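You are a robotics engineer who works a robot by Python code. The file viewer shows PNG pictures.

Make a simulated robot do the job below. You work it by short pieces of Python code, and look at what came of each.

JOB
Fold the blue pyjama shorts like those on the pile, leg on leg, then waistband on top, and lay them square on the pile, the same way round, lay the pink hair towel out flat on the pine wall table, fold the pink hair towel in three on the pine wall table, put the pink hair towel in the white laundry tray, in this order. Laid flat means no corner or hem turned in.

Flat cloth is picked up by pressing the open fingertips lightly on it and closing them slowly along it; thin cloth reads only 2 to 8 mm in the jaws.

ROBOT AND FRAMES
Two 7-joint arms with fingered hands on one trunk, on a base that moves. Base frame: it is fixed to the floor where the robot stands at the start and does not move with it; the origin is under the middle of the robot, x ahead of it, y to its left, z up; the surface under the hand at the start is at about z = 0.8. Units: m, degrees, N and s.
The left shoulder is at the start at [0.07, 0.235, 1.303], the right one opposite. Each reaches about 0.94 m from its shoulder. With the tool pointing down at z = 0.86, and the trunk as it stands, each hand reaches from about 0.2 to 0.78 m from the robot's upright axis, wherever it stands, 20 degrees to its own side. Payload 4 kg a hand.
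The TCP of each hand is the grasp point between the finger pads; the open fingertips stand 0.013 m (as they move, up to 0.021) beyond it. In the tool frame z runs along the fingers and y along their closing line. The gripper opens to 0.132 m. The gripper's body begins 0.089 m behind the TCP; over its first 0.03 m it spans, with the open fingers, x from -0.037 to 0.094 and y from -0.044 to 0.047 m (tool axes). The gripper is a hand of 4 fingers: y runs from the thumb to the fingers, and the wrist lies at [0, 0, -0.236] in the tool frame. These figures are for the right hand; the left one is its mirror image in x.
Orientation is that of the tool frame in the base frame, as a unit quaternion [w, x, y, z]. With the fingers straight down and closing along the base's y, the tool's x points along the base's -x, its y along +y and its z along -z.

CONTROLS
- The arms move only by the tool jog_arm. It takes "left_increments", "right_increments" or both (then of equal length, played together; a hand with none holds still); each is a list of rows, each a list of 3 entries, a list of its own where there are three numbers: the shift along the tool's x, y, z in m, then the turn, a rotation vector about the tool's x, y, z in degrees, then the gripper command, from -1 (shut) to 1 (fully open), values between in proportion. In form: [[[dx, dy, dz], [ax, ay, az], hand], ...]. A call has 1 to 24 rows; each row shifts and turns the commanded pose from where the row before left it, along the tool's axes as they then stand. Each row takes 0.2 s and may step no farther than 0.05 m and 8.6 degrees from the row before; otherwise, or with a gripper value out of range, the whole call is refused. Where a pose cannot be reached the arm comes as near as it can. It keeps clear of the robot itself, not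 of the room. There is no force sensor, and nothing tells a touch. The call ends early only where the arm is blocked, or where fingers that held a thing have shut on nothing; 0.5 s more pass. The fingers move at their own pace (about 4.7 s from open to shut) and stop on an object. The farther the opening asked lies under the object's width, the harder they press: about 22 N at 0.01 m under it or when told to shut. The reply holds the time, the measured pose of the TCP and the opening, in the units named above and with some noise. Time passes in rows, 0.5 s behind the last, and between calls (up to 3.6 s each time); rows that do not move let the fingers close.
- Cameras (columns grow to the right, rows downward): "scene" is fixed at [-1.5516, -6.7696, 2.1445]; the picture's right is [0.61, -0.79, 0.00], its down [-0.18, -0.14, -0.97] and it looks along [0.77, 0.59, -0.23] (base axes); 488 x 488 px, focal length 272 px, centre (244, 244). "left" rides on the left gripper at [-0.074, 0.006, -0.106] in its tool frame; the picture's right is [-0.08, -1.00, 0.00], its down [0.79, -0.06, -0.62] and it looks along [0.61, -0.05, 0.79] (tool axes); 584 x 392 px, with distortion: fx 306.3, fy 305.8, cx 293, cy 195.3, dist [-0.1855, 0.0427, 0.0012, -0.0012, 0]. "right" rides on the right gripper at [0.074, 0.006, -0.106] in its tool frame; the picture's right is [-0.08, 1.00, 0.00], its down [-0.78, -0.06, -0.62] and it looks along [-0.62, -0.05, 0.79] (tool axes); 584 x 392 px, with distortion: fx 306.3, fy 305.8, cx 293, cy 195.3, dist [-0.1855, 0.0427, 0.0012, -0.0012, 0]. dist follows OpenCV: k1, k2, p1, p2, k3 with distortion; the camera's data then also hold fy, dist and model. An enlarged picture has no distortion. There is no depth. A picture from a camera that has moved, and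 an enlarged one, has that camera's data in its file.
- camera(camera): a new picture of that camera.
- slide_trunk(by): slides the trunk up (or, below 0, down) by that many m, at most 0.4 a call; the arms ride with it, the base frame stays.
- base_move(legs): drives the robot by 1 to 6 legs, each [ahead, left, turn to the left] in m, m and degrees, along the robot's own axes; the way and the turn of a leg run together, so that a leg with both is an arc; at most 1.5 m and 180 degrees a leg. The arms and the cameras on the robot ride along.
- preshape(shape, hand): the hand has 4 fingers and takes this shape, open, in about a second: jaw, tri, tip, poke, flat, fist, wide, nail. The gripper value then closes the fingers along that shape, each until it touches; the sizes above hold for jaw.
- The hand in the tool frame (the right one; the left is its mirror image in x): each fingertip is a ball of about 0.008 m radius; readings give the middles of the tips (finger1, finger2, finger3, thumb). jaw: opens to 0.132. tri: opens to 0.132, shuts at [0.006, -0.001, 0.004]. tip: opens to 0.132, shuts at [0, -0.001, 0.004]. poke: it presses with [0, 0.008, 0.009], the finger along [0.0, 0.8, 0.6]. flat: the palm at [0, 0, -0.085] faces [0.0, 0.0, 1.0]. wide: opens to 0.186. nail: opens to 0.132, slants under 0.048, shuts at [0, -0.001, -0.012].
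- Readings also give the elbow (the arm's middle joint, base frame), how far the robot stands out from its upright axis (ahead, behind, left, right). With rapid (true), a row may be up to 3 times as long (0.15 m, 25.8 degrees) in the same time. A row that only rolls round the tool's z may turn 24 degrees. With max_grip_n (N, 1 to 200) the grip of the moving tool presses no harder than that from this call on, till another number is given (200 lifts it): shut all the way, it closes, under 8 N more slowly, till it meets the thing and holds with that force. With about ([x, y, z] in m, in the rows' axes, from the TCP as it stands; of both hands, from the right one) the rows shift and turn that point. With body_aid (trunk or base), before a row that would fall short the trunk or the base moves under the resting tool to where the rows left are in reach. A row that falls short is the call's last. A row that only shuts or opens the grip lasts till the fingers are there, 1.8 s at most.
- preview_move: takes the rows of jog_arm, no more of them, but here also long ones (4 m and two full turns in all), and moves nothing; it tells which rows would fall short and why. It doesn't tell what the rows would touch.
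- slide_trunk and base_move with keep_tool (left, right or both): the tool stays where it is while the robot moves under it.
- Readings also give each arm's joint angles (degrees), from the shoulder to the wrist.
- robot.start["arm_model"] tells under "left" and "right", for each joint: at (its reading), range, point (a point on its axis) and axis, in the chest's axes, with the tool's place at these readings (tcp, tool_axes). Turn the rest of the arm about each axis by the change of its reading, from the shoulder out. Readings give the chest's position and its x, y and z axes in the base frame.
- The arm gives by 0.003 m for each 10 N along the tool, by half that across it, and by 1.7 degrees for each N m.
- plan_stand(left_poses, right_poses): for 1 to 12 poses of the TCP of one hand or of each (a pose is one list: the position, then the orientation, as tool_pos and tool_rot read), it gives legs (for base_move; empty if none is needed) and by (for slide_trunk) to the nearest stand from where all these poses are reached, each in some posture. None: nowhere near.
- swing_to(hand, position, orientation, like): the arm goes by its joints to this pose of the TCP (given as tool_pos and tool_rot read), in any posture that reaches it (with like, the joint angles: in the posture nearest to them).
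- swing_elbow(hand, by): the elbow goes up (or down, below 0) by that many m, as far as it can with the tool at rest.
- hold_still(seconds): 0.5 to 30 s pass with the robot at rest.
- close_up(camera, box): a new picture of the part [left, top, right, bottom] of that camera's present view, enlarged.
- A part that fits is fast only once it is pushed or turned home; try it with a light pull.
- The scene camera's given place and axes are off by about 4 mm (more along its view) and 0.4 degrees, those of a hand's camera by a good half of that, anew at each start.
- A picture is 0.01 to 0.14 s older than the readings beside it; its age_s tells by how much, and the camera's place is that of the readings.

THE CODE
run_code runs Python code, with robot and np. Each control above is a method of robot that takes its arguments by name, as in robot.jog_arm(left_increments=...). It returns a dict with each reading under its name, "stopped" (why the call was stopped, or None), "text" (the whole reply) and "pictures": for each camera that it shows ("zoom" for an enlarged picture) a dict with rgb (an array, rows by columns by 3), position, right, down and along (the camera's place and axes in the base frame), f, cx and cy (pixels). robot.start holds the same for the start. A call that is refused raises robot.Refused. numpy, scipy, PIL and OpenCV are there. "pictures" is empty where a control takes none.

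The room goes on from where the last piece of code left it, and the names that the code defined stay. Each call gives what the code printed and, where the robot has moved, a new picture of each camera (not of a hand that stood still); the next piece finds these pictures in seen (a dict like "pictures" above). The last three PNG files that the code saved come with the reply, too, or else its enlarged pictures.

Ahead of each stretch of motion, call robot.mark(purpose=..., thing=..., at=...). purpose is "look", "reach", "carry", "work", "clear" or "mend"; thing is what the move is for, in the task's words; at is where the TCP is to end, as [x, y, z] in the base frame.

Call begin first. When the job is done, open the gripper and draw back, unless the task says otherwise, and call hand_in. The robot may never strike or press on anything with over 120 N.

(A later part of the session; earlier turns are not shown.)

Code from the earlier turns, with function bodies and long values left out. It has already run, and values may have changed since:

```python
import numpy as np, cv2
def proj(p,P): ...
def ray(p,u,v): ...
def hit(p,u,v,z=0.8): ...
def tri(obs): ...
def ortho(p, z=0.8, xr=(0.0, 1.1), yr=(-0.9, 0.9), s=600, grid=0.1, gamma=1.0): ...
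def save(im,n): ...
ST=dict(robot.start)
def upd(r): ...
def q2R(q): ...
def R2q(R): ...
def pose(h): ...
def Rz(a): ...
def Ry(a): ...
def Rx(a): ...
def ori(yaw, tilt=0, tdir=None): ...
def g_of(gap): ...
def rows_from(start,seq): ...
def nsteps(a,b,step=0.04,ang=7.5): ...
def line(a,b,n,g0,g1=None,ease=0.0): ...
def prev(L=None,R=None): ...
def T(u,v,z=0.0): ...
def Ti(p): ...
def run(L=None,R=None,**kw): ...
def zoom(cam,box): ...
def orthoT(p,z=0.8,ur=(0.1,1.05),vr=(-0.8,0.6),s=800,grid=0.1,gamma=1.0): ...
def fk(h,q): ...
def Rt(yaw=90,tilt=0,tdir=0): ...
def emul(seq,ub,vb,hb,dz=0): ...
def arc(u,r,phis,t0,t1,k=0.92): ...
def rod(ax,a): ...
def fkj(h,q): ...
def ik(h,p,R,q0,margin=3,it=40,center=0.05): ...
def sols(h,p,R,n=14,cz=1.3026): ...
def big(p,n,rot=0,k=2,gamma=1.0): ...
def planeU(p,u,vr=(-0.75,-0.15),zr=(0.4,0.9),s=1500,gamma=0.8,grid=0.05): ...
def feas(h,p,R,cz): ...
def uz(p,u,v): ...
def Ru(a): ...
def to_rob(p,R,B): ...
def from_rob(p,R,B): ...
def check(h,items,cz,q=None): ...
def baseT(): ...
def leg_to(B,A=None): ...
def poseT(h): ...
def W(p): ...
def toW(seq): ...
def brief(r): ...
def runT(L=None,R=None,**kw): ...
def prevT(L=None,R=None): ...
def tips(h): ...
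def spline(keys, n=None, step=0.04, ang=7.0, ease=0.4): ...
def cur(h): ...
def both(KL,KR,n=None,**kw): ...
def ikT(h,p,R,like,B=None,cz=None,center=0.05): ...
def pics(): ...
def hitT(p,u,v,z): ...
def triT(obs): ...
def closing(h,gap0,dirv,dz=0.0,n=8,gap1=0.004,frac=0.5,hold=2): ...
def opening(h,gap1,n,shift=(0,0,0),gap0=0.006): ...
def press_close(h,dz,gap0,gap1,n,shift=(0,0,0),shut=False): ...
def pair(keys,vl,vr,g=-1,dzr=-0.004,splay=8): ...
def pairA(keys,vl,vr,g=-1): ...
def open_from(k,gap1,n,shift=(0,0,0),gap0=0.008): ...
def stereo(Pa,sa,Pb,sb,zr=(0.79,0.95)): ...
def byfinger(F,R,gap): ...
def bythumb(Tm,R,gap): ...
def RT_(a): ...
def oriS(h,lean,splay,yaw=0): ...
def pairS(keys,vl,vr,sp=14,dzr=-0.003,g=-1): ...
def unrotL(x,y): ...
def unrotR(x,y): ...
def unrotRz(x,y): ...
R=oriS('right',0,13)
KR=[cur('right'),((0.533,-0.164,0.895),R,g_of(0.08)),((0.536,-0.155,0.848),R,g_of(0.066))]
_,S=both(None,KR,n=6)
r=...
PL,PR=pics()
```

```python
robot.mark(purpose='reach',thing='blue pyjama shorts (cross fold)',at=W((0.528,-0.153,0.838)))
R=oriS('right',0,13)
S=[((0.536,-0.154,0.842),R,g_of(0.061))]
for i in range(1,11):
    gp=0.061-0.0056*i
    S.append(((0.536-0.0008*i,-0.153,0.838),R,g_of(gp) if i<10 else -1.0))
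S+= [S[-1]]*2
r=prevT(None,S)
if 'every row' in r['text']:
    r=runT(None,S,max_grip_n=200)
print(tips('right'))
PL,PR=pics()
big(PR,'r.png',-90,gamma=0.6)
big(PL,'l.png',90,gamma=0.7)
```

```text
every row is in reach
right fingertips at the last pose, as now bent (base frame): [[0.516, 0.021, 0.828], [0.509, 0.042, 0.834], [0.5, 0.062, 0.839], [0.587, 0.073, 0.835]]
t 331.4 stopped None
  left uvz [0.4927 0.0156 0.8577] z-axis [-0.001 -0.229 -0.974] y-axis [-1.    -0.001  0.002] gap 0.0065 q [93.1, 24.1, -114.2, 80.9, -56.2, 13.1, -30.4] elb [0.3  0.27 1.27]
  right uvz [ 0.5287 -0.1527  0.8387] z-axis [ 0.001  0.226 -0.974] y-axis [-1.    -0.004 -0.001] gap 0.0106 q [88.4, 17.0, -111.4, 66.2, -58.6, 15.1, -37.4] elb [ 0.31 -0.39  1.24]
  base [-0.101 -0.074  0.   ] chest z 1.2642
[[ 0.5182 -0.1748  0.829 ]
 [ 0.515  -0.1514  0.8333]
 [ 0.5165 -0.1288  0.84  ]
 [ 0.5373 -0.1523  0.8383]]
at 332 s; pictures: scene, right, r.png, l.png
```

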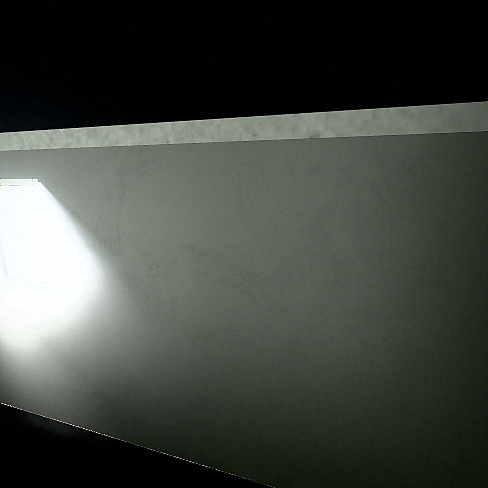

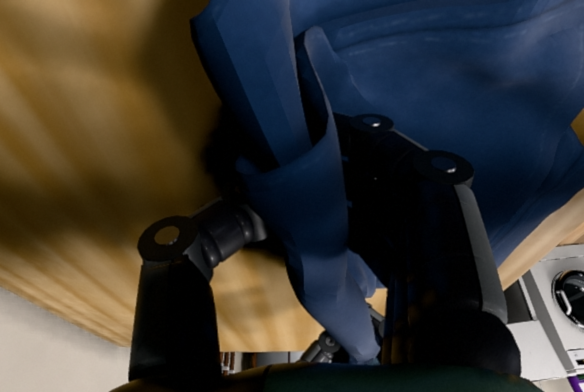

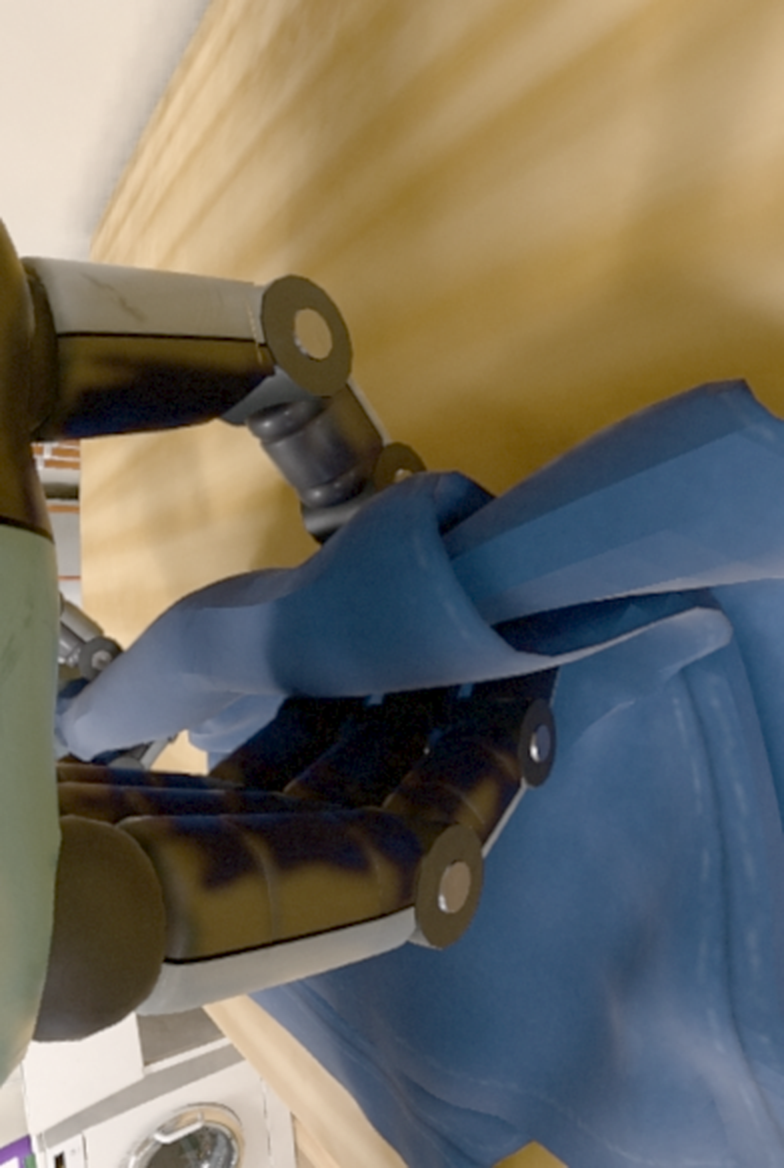

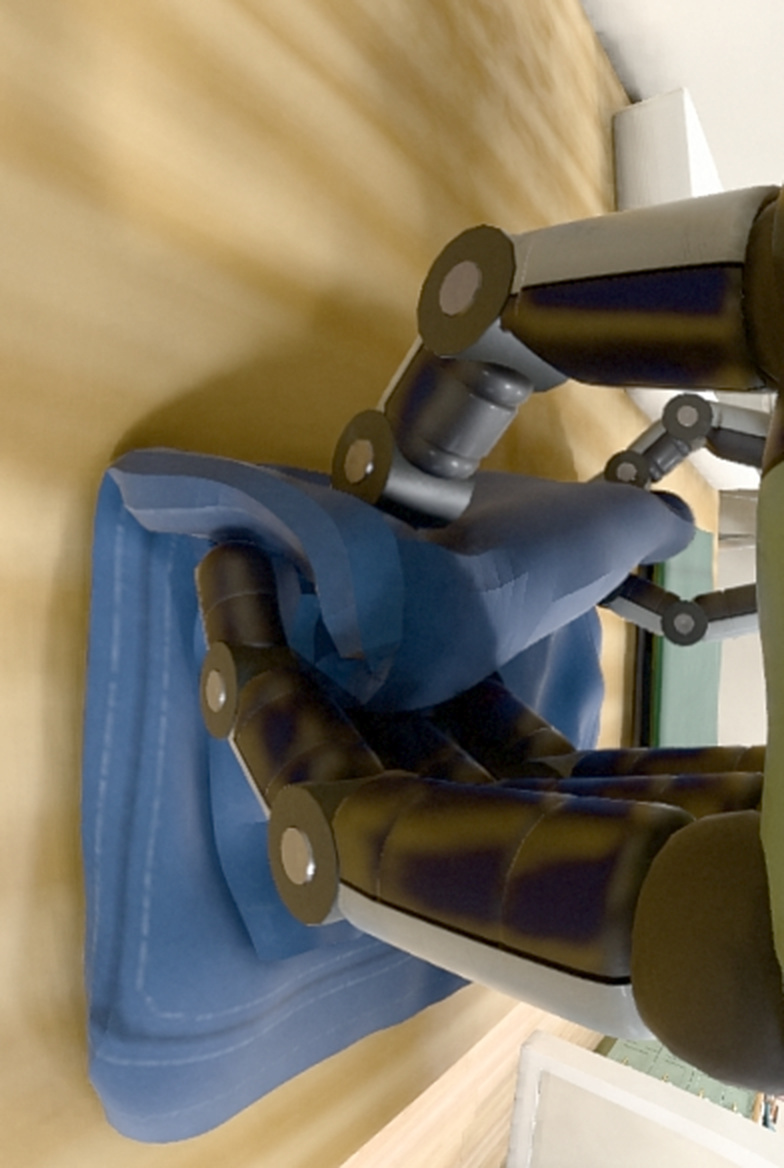

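```python
robot.mark(purpose='carry',thing='blue pyjama shorts',at=W((0.39,-0.07,1.12)))
keysL=[((0.485,0.0156,0.885),0),((0.452,0.0156,0.945),0),((0.415,0.0156,1.02),3),((0.39,0.0156,1.125),8)]
keysR=[((0.500,-0.153,0.875),0),((0.457,-0.155,0.941),0),((0.415,-0.156,1.017),3),((0.39,-0.156,1.122),8)]
KL=[cur('left')]+[(p,oriS('left',t,13),-1) for p,t in keysL]
KR=[cur('right')]+[(p,oriS('right',t,13),-1) for p,t in keysR]
SL,SR=both(KL,KR,n=16)
r=prevT(SL,SR)
if 'every row' in r['text']:
    r=runT(SL,SR)
PL,PR=pics()
big(PR,'r.png',-90,gamma=0.6)
big(PL,'l.png',90,gamma=0.7)
```

```text
every row is in reach
left fingertips at the last pose, as now bent (base frame): [[0.345, 0.179, 1.117], [0.344, 0.154, 1.117], [0.357, 0.135, 1.125], [0.363, 0.162, 1.125]]
right fingertips at the last pose, as now bent (base frame): [[0.419, -0.022, 1.111], [0.408, -0.002, 1.114], [0.4, 0.019, 1.122], [0.428, 0.004, 1.123]]
t 336.0 stopped None
  left uvz [0.3892 0.0154 1.1251] z-axis [ 0.138 -0.223 -0.965] y-axis [-0.99   0.002 -0.142] gap 0.0065 q [123.4, 37.5, -101.2, 116.4, -71.6, 21.8, -7.6] elb [0.22 0.35 1.42]
  right uvz [ 0.3901 -0.156   1.122 ] z-axis [ 0.136  0.223 -0.965] y-axis [-0.99   0.003 -0.139] gap 0.0103 q [123.8, 35.3, -102.5, 115.7, -69.6, 21.7, -5.8] elb [ 0.22 -0.49  1.42]
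  base [-0.101 -0.074  0.   ] chest z 1.263
at 336 s; pictures: scene, right, left, r.png, l.png
```

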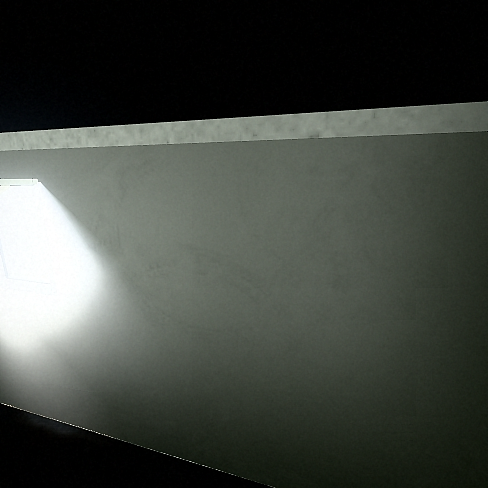

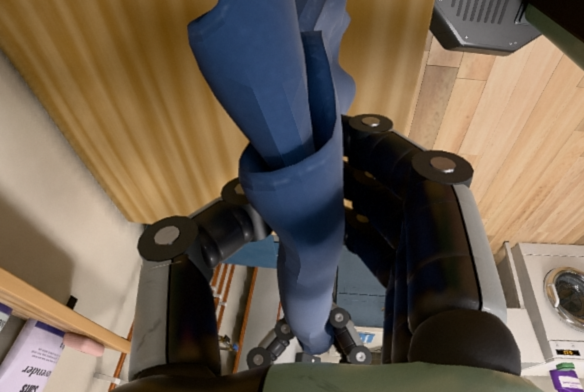

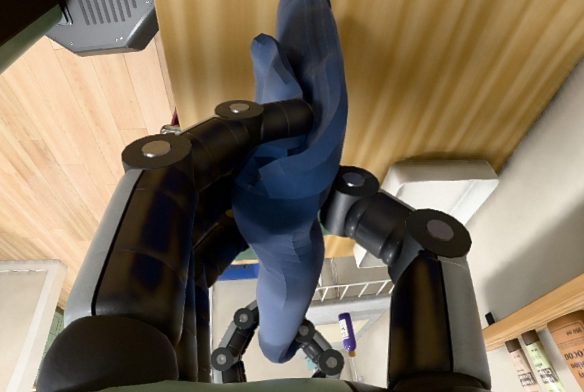

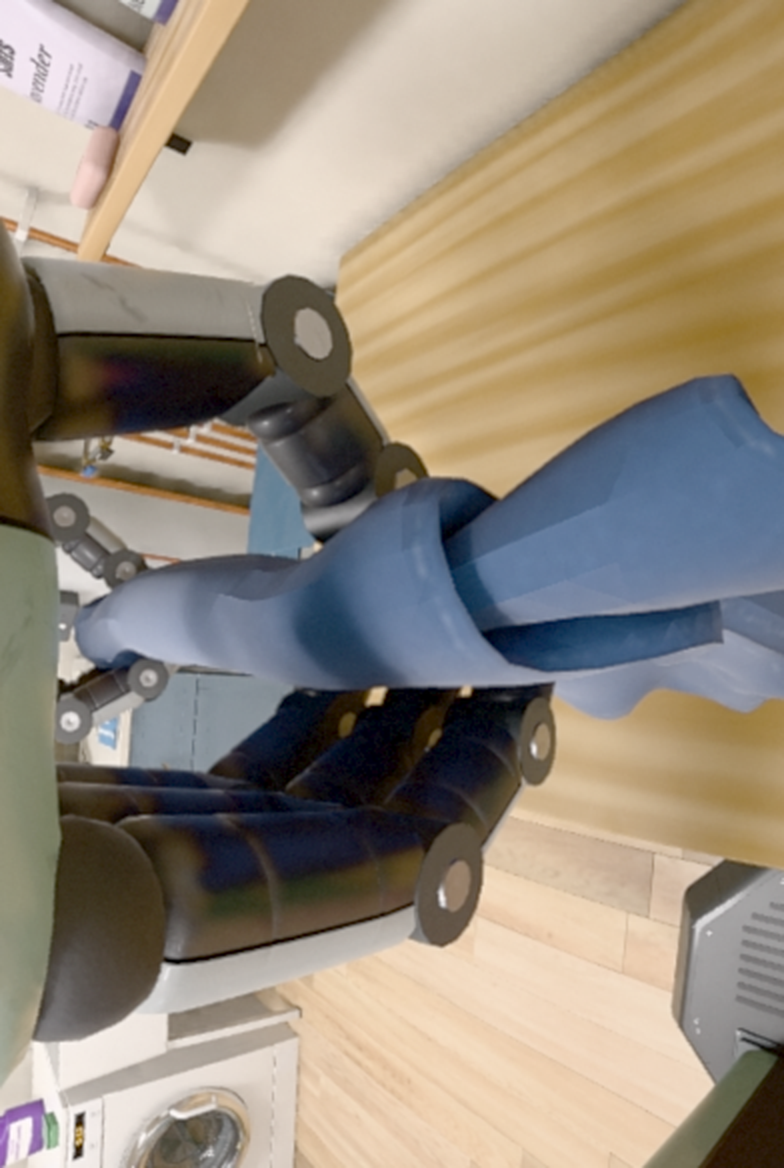

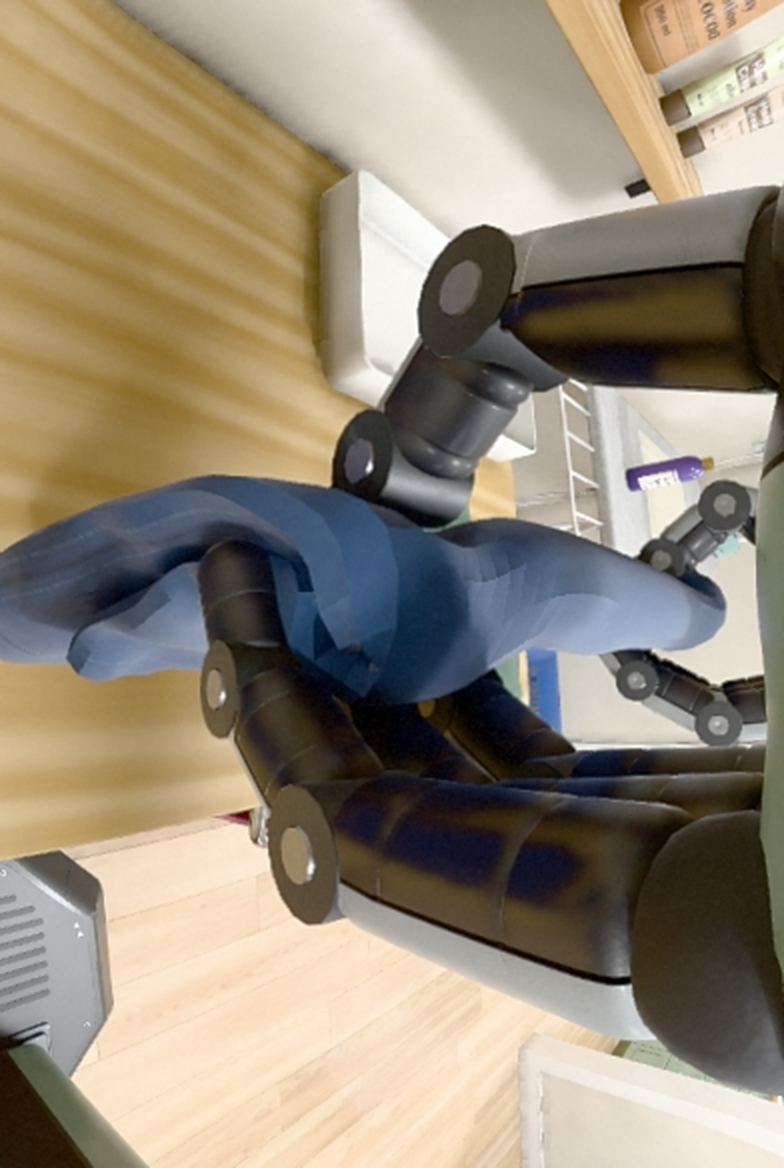

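```python
save(orthoT(PL,0.0,(-0.8,1.0),(-1.8,0.3),450,0.2,0.8),'o.png')
z=zoom('left',[180,200,460,392]);big(z,'z.png',90,gamma=0.8)
```

```text
at 339 s; pictures: o.png, z.png
```

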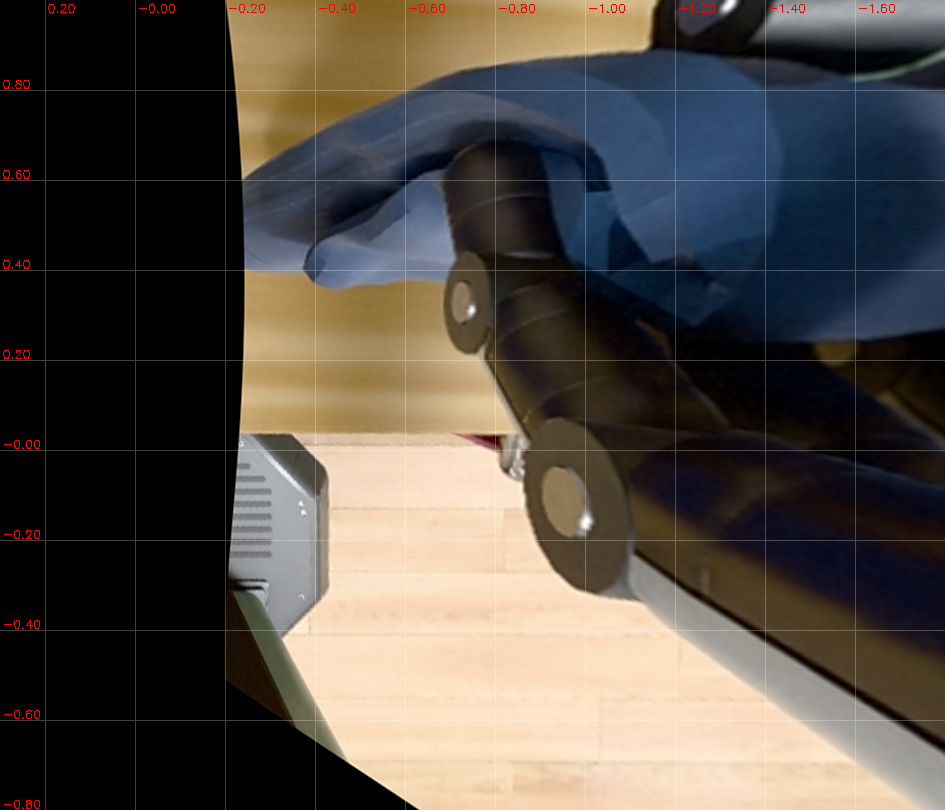

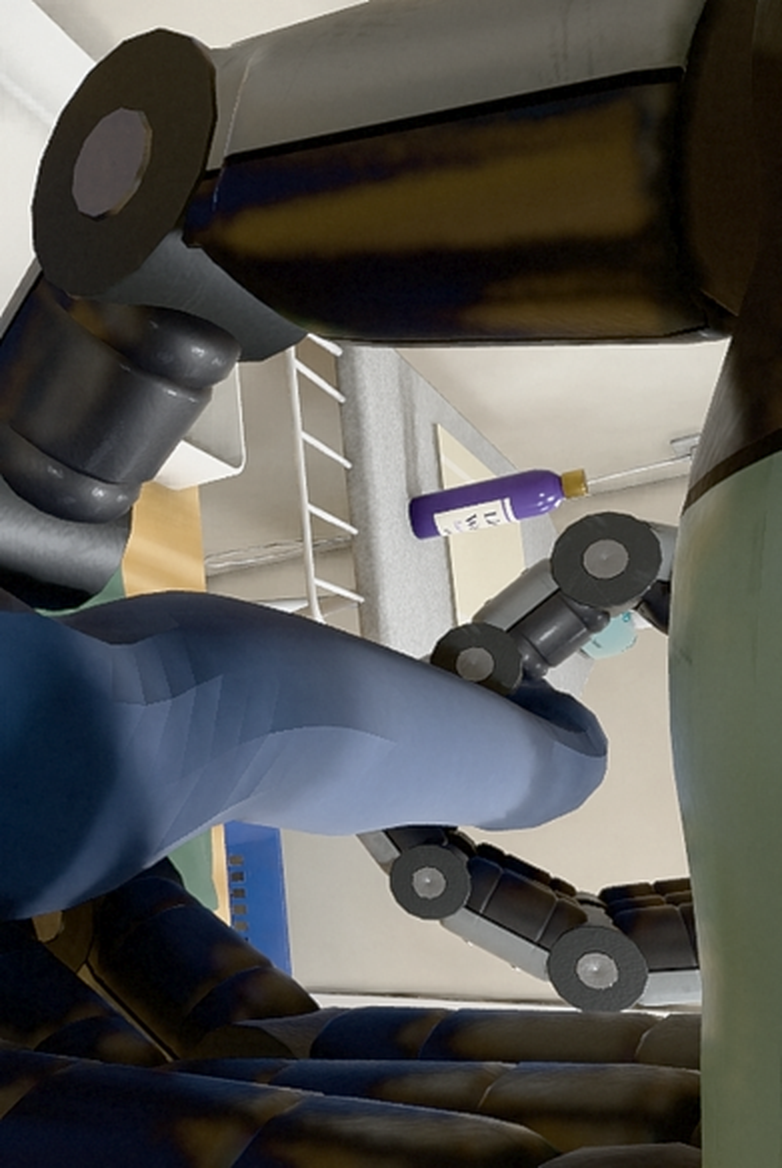

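```python
robot.mark(purpose='carry',thing='blue pyjama shorts',at=W((0.32,-0.465,1.12)))
r=upd(robot.base_move(legs=[leg_to((-0.17,-0.468,0))]))
print(r['stopped'],baseT(),poseT('left')[0],poseT('right')[0],ST['left_finger_gap'],ST['right_finger_gap'])
PL,PR=pics()
big(PR,'r.png',-90,gamma=0.7)
a=orthoT(PL,0.828,(0.2,0.75),(-0.8,-0.2),1300,0.05,0.7);b=orthoT(PR,0.828,(0.2,0.75),(-0.8,-0.2),1300,0.05,0.7)
save(np.hstack([a,b]),'o.png')
```

```text
None [-0.17144285 -0.46838216  0.1       ] [ 0.32139578 -0.37187552  1.1246    ] [ 0.32186145 -0.54290357  1.1218    ] 0.0065 0.0103
at 342 s; pictures: scene, right, left, r.png, o.png
```

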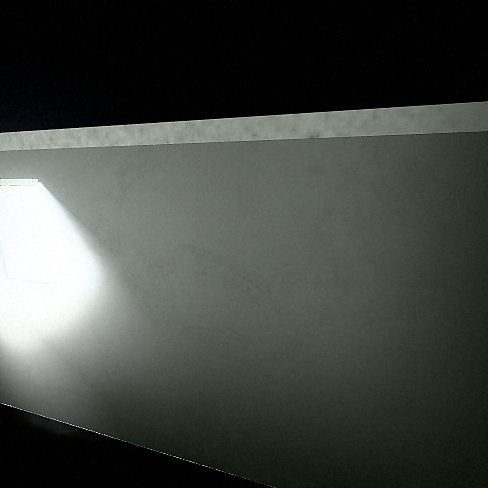

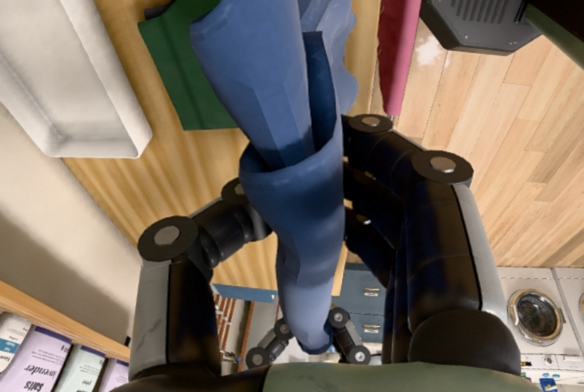

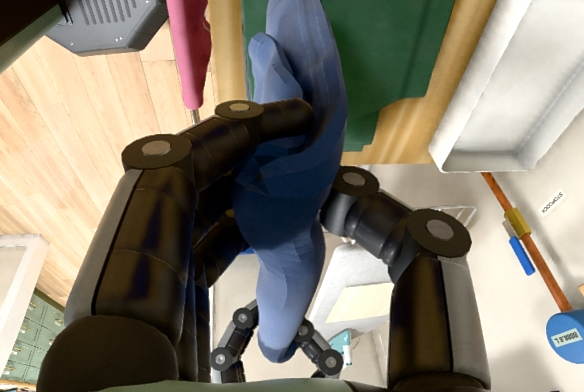

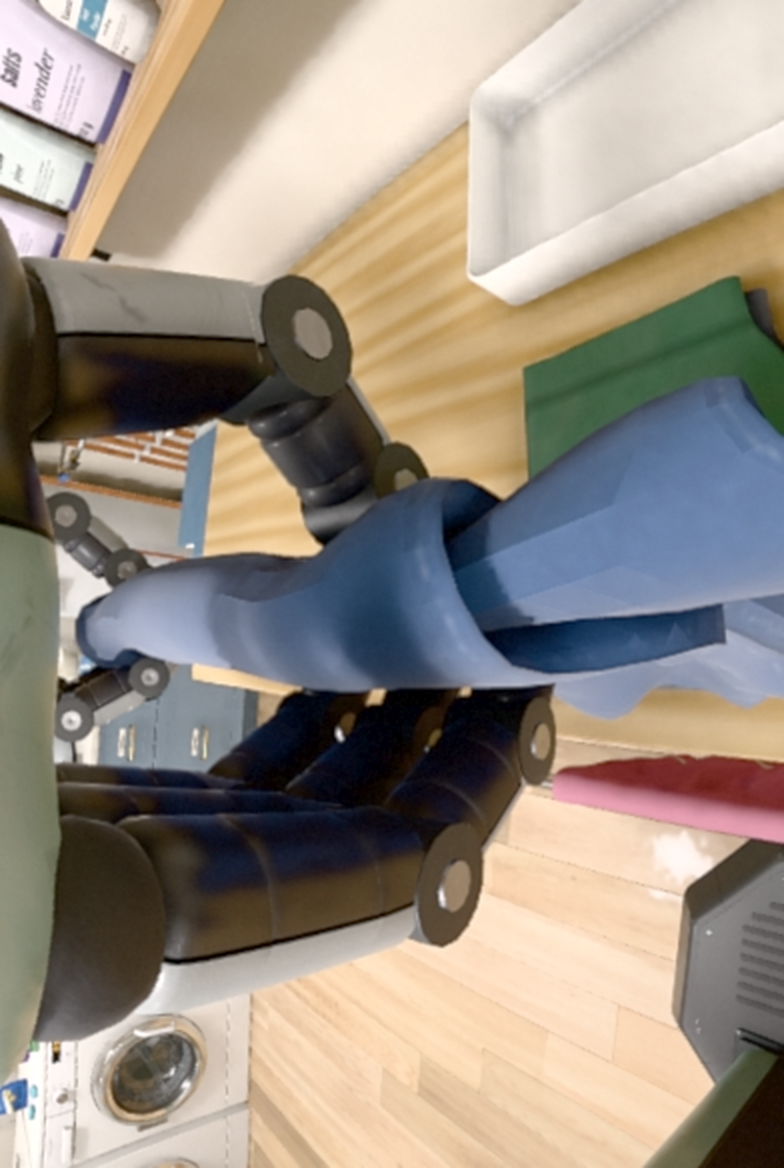

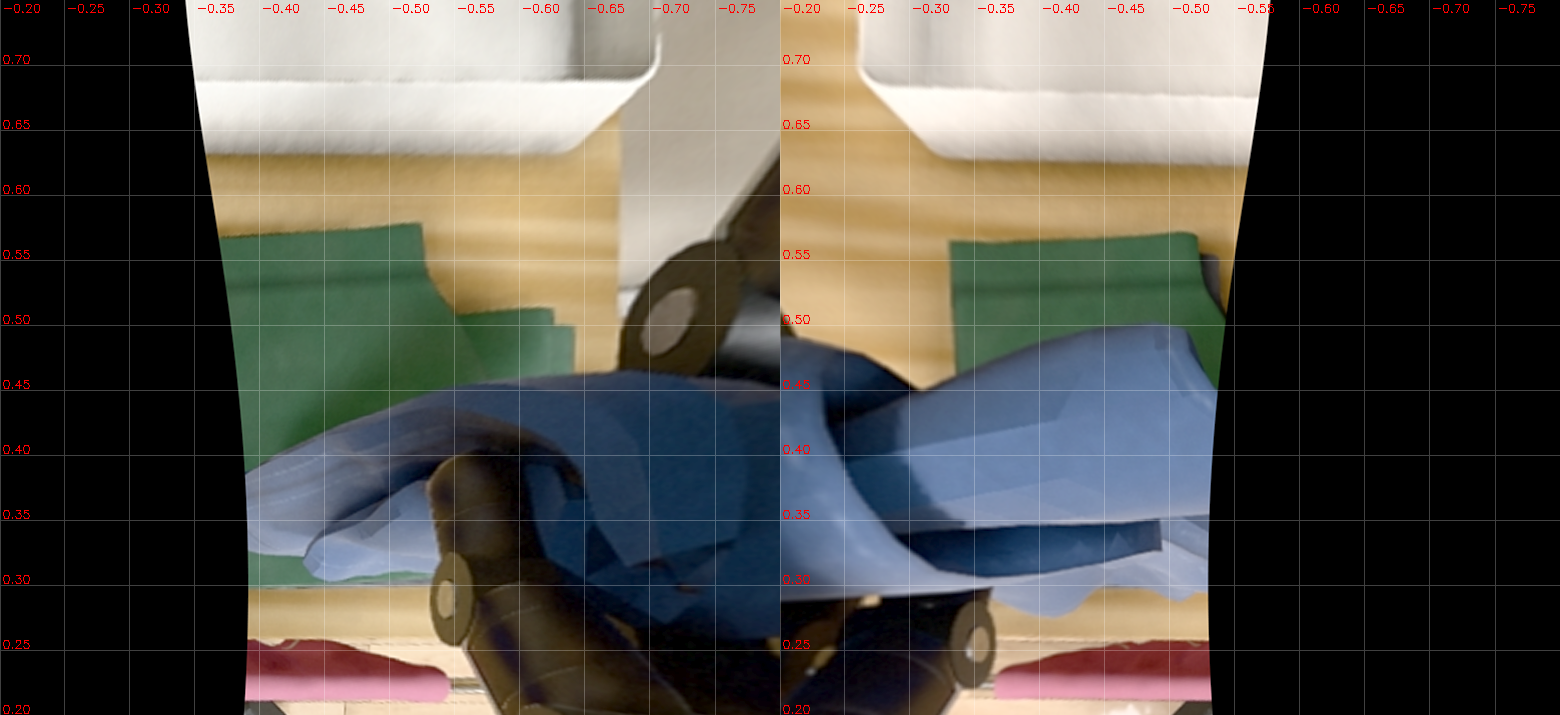

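```python
robot.mark(purpose='carry',thing='blue pyjama shorts',at=W((0.565,-0.46,1.095)))
def pileKeys(keys,yaw=2.5,sp=13,wd=0.171,dzr=-0.003):
    KL=[cur('left')];KR=[cur('right')]
    for u,z,t in keys:
        vl=-0.373+(u-0.575)*np.tan(np.radians(yaw))
        KL.append(((u,vl,z),oriS('left',t,sp,yaw),-1))
        KR.append(((u+wd*np.sin(np.radians(yaw)),vl-wd*np.cos(np.radians(yaw)),z+dzr),oriS('right',t,sp,yaw),-1))
    return KL,KR
KL,KR=pileKeys([(0.46,1.12,11),(0.562,1.095,14)])
SL,SR=both(KL,KR,n=14)
r=prevT(SL,SR)
if 'every row' in r['text']:
    r=runT(SL,SR)
PL,PR=pics()
big(PR,'r.png',-90,gamma=0.7);big(PL,'l.png',90,gamma=0.7)
```

```text
every row is in reach
left fingertips at the last pose, as now bent (base frame): [[0.651, -0.119, 1.088], [0.651, -0.145, 1.086], [0.664, -0.163, 1.095], [0.669, -0.135, 1.097]]
right fingertips at the last pose, as now bent (base frame): [[0.733, -0.317, 1.08], [0.721, -0.297, 1.083], [0.712, -0.277, 1.091], [0.739, -0.29, 1.094]]
t 345.7 stopped None
  left uvz [ 0.5615 -0.3764  1.0955] z-axis [ 0.244 -0.213 -0.946] y-axis [-0.97  -0.04  -0.241] gap 0.0065 q [113.7, 14.1, -115.0, 59.9, -64.4, 27.0, -37.3] elb [ 0.22 -0.18  1.39]
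  right uvz [ 0.5696 -0.5466  1.0925] z-axis [ 0.227  0.241 -0.944] y-axis [-0.969 -0.043 -0.244] gap 0.0103 q [113.2, 11.1, -117.6, 55.3, -62.0, 31.5, -42.2] elb [ 0.22 -0.74  1.39]
  base [-0.172 -0.469  0.1  ] chest z 1.2624
at 346 s; pictures: scene, right, left, r.png, l.png
```

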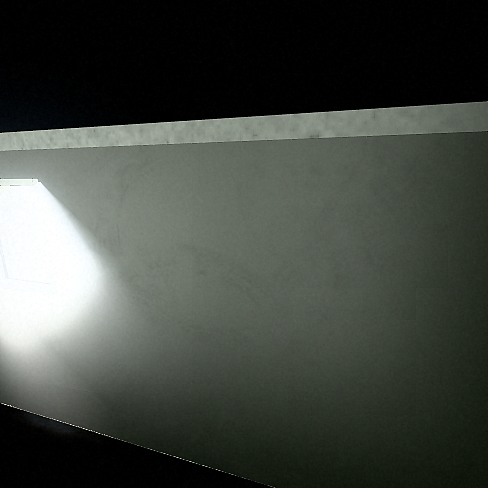

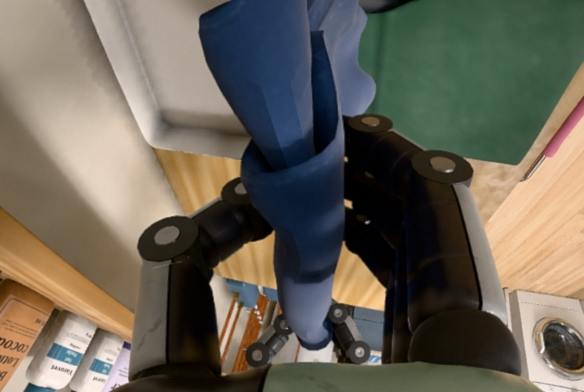

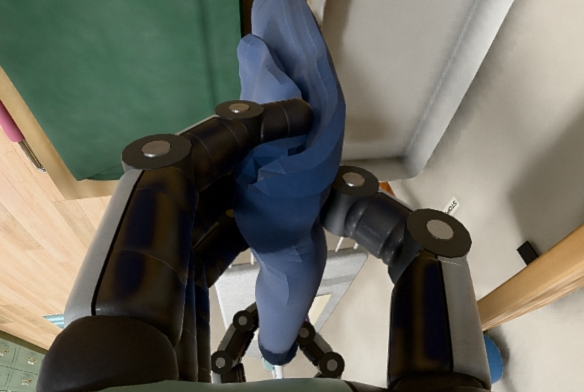

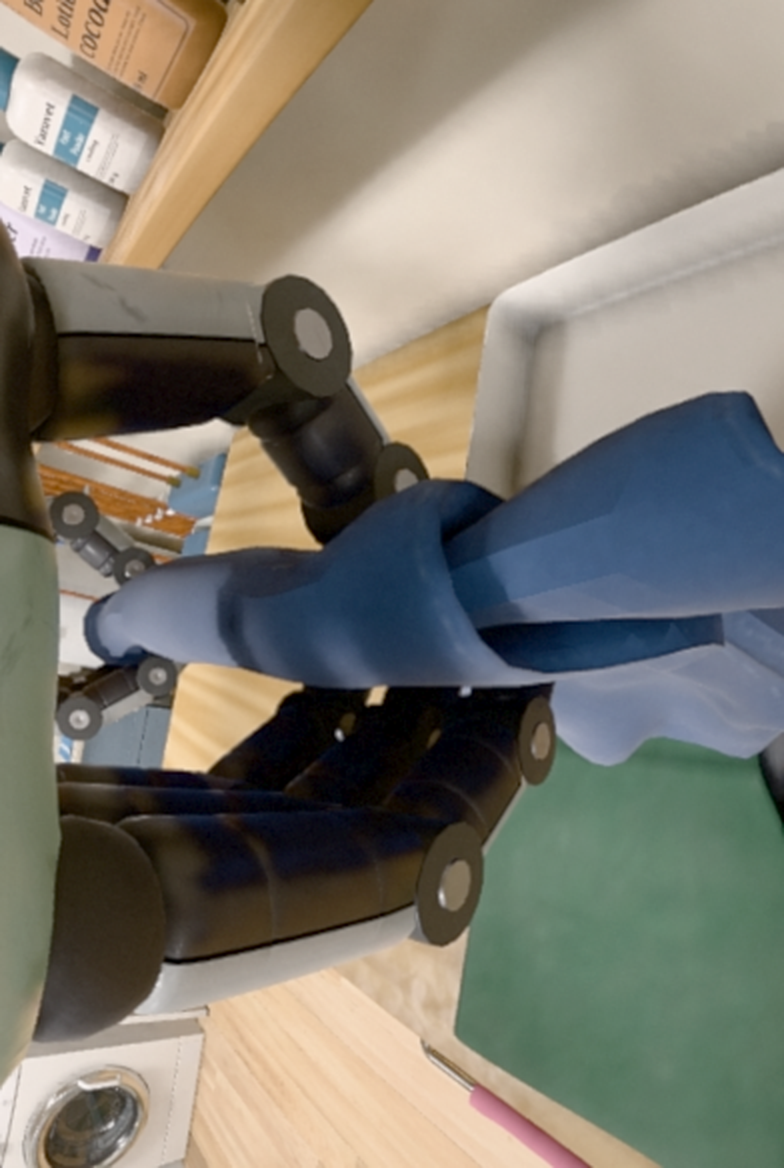

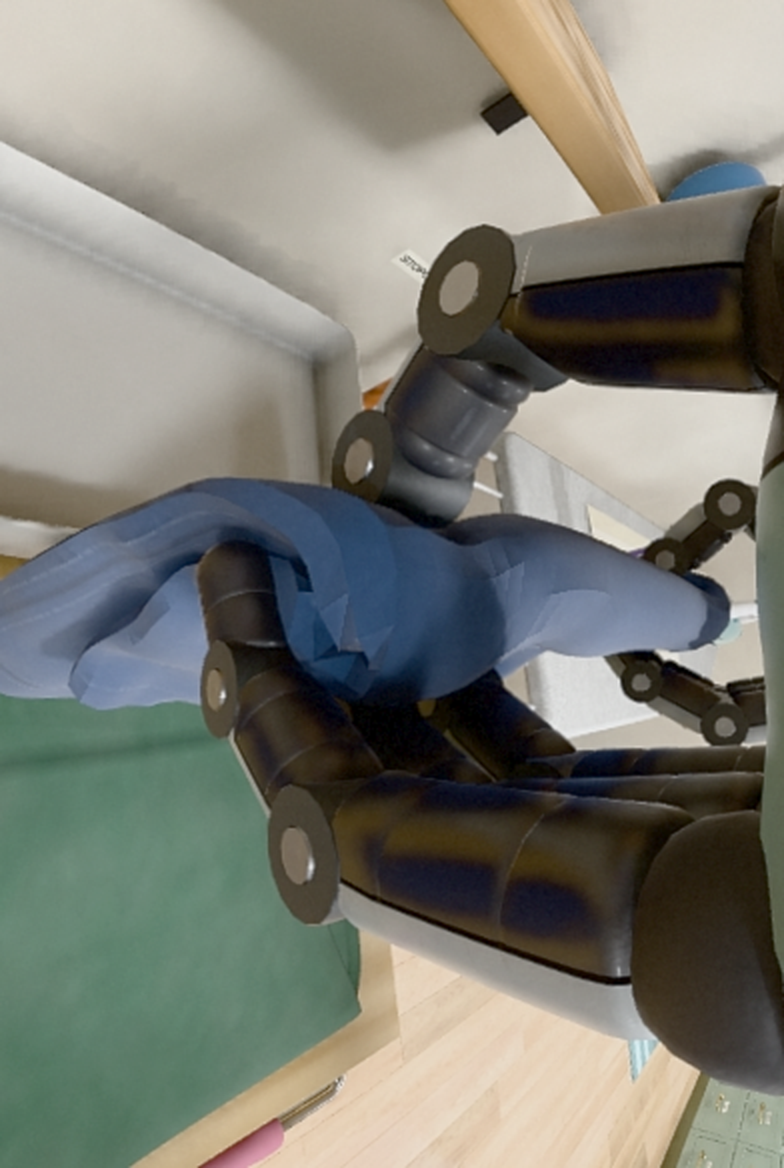

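```python
for z in (0.85,0.88,0.91):
    print(z,[hitT(PL,*unrotL(a,b),z) for a,b in [(3,585),(3,690),(75,690)]],[hitT(PR,*unrotR(a,b),z) for a,b in [(605,765),(745,755)]])
z=zoom('left',[200,0,380,120]);big(z,'z.png',90,gamma=0.7)
a=orthoT(PL,0.828,(0.2,0.75),(-0.8,-0.2),1300,0.05,0.7);b=orthoT(PR,0.828,(0.2,0.75),(-0.8,-0.2),1300,0.05,0.7)
save(np.hstack([a,b]),'o.png')
```

```text
0.85 [array([ 0.6169, -0.3794,  0.85  ]), array([ 0.5629, -0.381 ,  0.85  ]), array([ 0.5633, -0.4196,  0.85  ])] [array([ 0.5217, -0.4442,  0.85  ]), array([ 0.5393, -0.5263,  0.85  ])]
0.88 [array([ 0.6091, -0.3707,  0.88  ]), array([ 0.56  , -0.3721,  0.88  ]), array([ 0.5604, -0.4073,  0.88  ])] [array([ 0.5241, -0.4626,  0.88  ]), array([ 0.5401, -0.5371,  0.88  ])]
0.91 [array([ 0.6012, -0.362 ,  0.91  ]), array([ 0.5571, -0.3632,  0.91  ]), array([ 0.5574, -0.3949,  0.91  ])] [array([ 0.5265, -0.481 ,  0.91  ]), array([ 0.5409, -0.5479,  0.91  ])]
at 350 s; pictures: z.png, o.png
```

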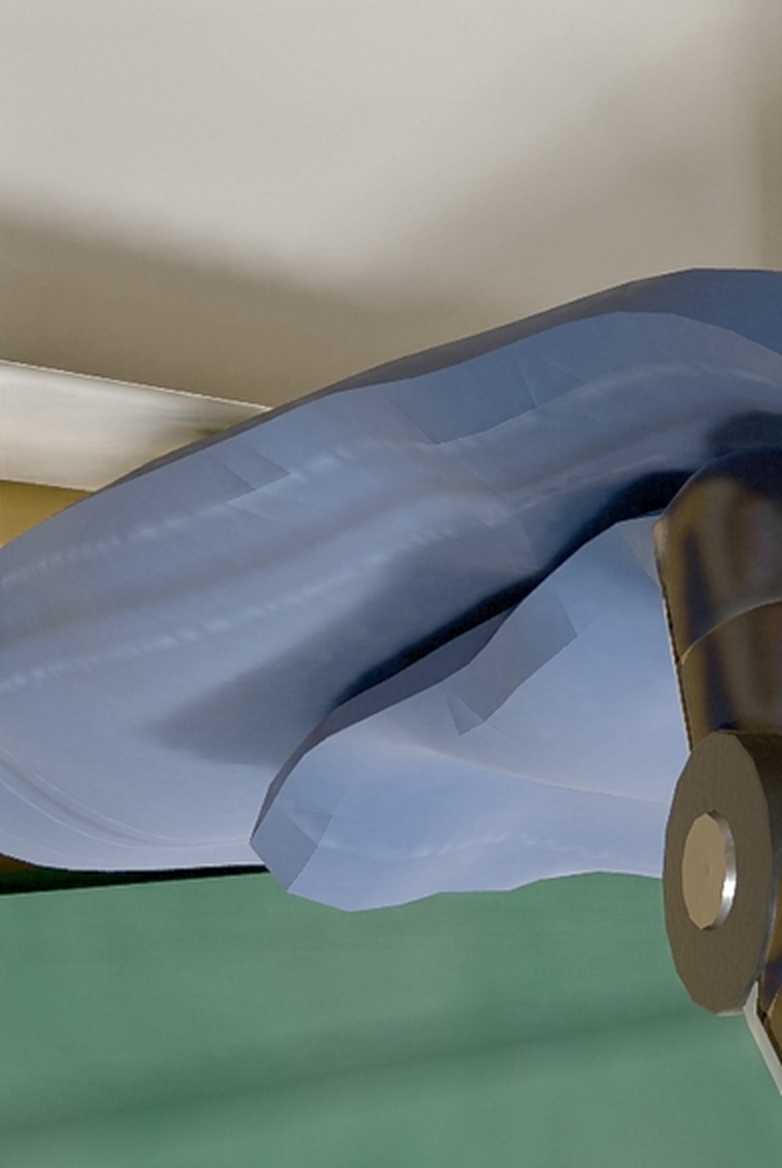

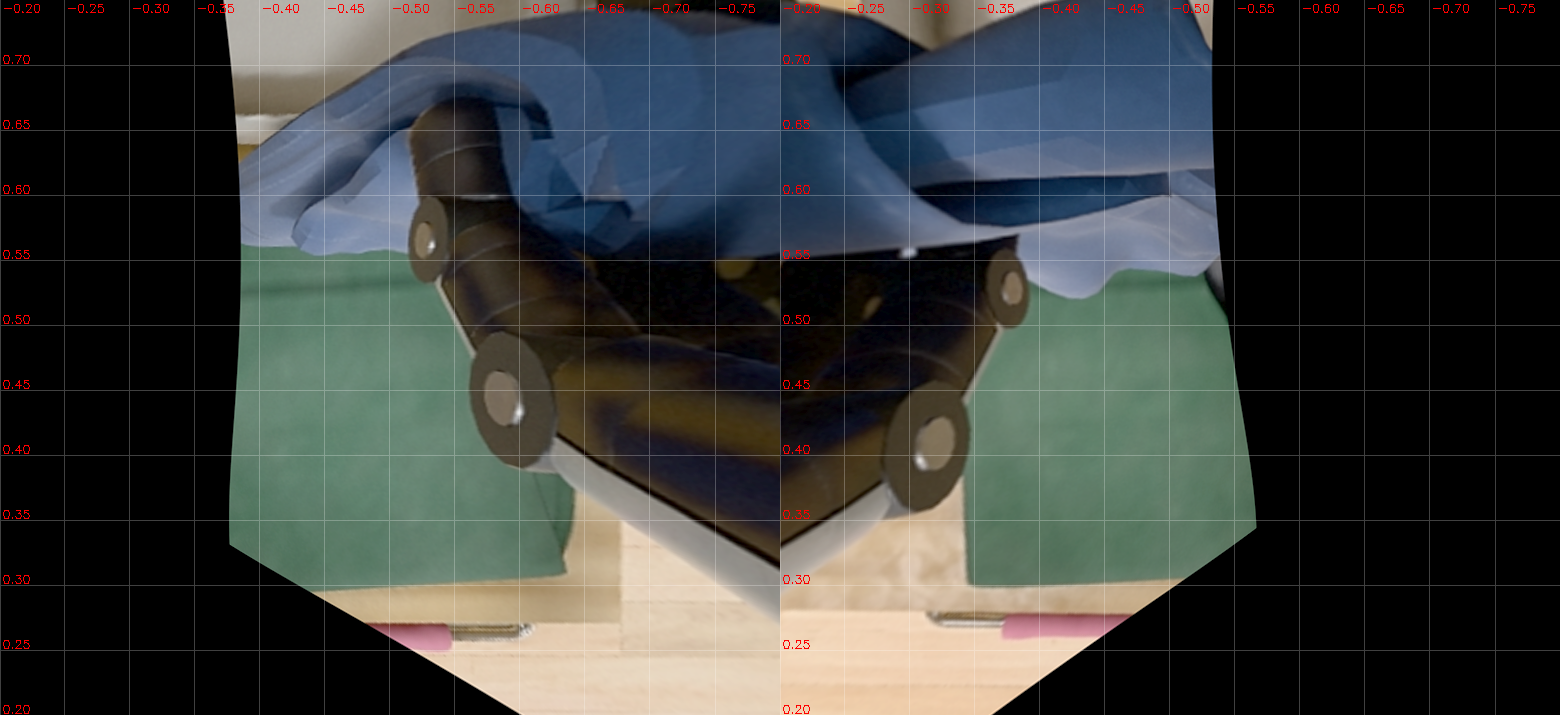

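```python
robot.mark(purpose='carry',thing='blue pyjama shorts',at=W((0.375,-0.467,0.90)))
KL,KR=pileKeys([(0.556,1.076,15),(0.533,1.055,18),(0.498,1.02,22),(0.458,0.983,26),(0.412,0.938,31),(0.374,0.90,35)])
SL,SR=both(KL,KR,n=20)
r=prevT(SL,SR)
KL2,KR2=pileKeys([(0.556,1.076,15),(0.498,1.02,22),(0.412,0.938,31),(0.374,0.90,35),(0.335,0.862,38),(0.29,0.86,38)])
a,b=both(KL2,KR2,n=20);r2=prevT(a,b)
if 'every row' in r['text']:
    r=runT(SL,SR)
PL,PR=pics()
big(PR,'r.png',-90,gamma=0.7);big(PL,'l.png',90,gamma=0.7)
a=orthoT(PL,0.835,(0.2,0.75),(-0.8,-0.2),1300,0.05,0.7);b=orthoT(PR,0.835,(0.2,0.75),(-0.8,-0.2),1300,0.05,0.7)
save(np.hstack([a,b]),'o.png')
```

```text
every row is in reach
left fingertips at the last pose, as now bent (base frame): [[0.482, -0.193, 0.892], [0.483, -0.218, 0.887], [0.493, -0.238, 0.896], [0.497, -0.211, 0.904]]
right fingertips at the last pose, as now bent (base frame): [[0.566, -0.391, 0.883], [0.552, -0.372, 0.884], [0.542, -0.353, 0.892], [0.566, -0.367, 0.901]]
every row is in reach
left fingertips at the last pose, as now bent (base frame): [[0.406, -0.228, 0.852], [0.408, -0.253, 0.846], [0.417, -0.273, 0.855], [0.42, -0.246, 0.863]]
right fingertips at the last pose, as now bent (base frame): [[0.489, -0.426, 0.843], [0.476, -0.407, 0.844], [0.465, -0.388, 0.851], [0.49, -0.402, 0.861]]
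t 355.1 stopped None
  left uvz [ 0.3738 -0.382   0.8995] z-axis [ 0.565 -0.199 -0.8  ] y-axis [-0.82  -0.034 -0.571] gap 0.0065 q [98.1, 34.4, -120.8, 121.5, -44.1, -40.0, -16.5] elb [ 0.2  -0.06  1.29]
  right uvz [ 0.3805 -0.5537  0.8968] z-axis [ 0.546  0.247 -0.801] y-axis [-0.821 -0.033 -0.57 ] gap 0.0089 q [98.0, 36.8, -121.9, 120.2, -38.0, -36.6, -26.7] elb [ 0.19 -0.89  1.29]
  base [-0.173 -0.467  0.   ] chest z 1.2627
at 356 s; pictures: scene, right, left, r.png, l.png, o.png
```

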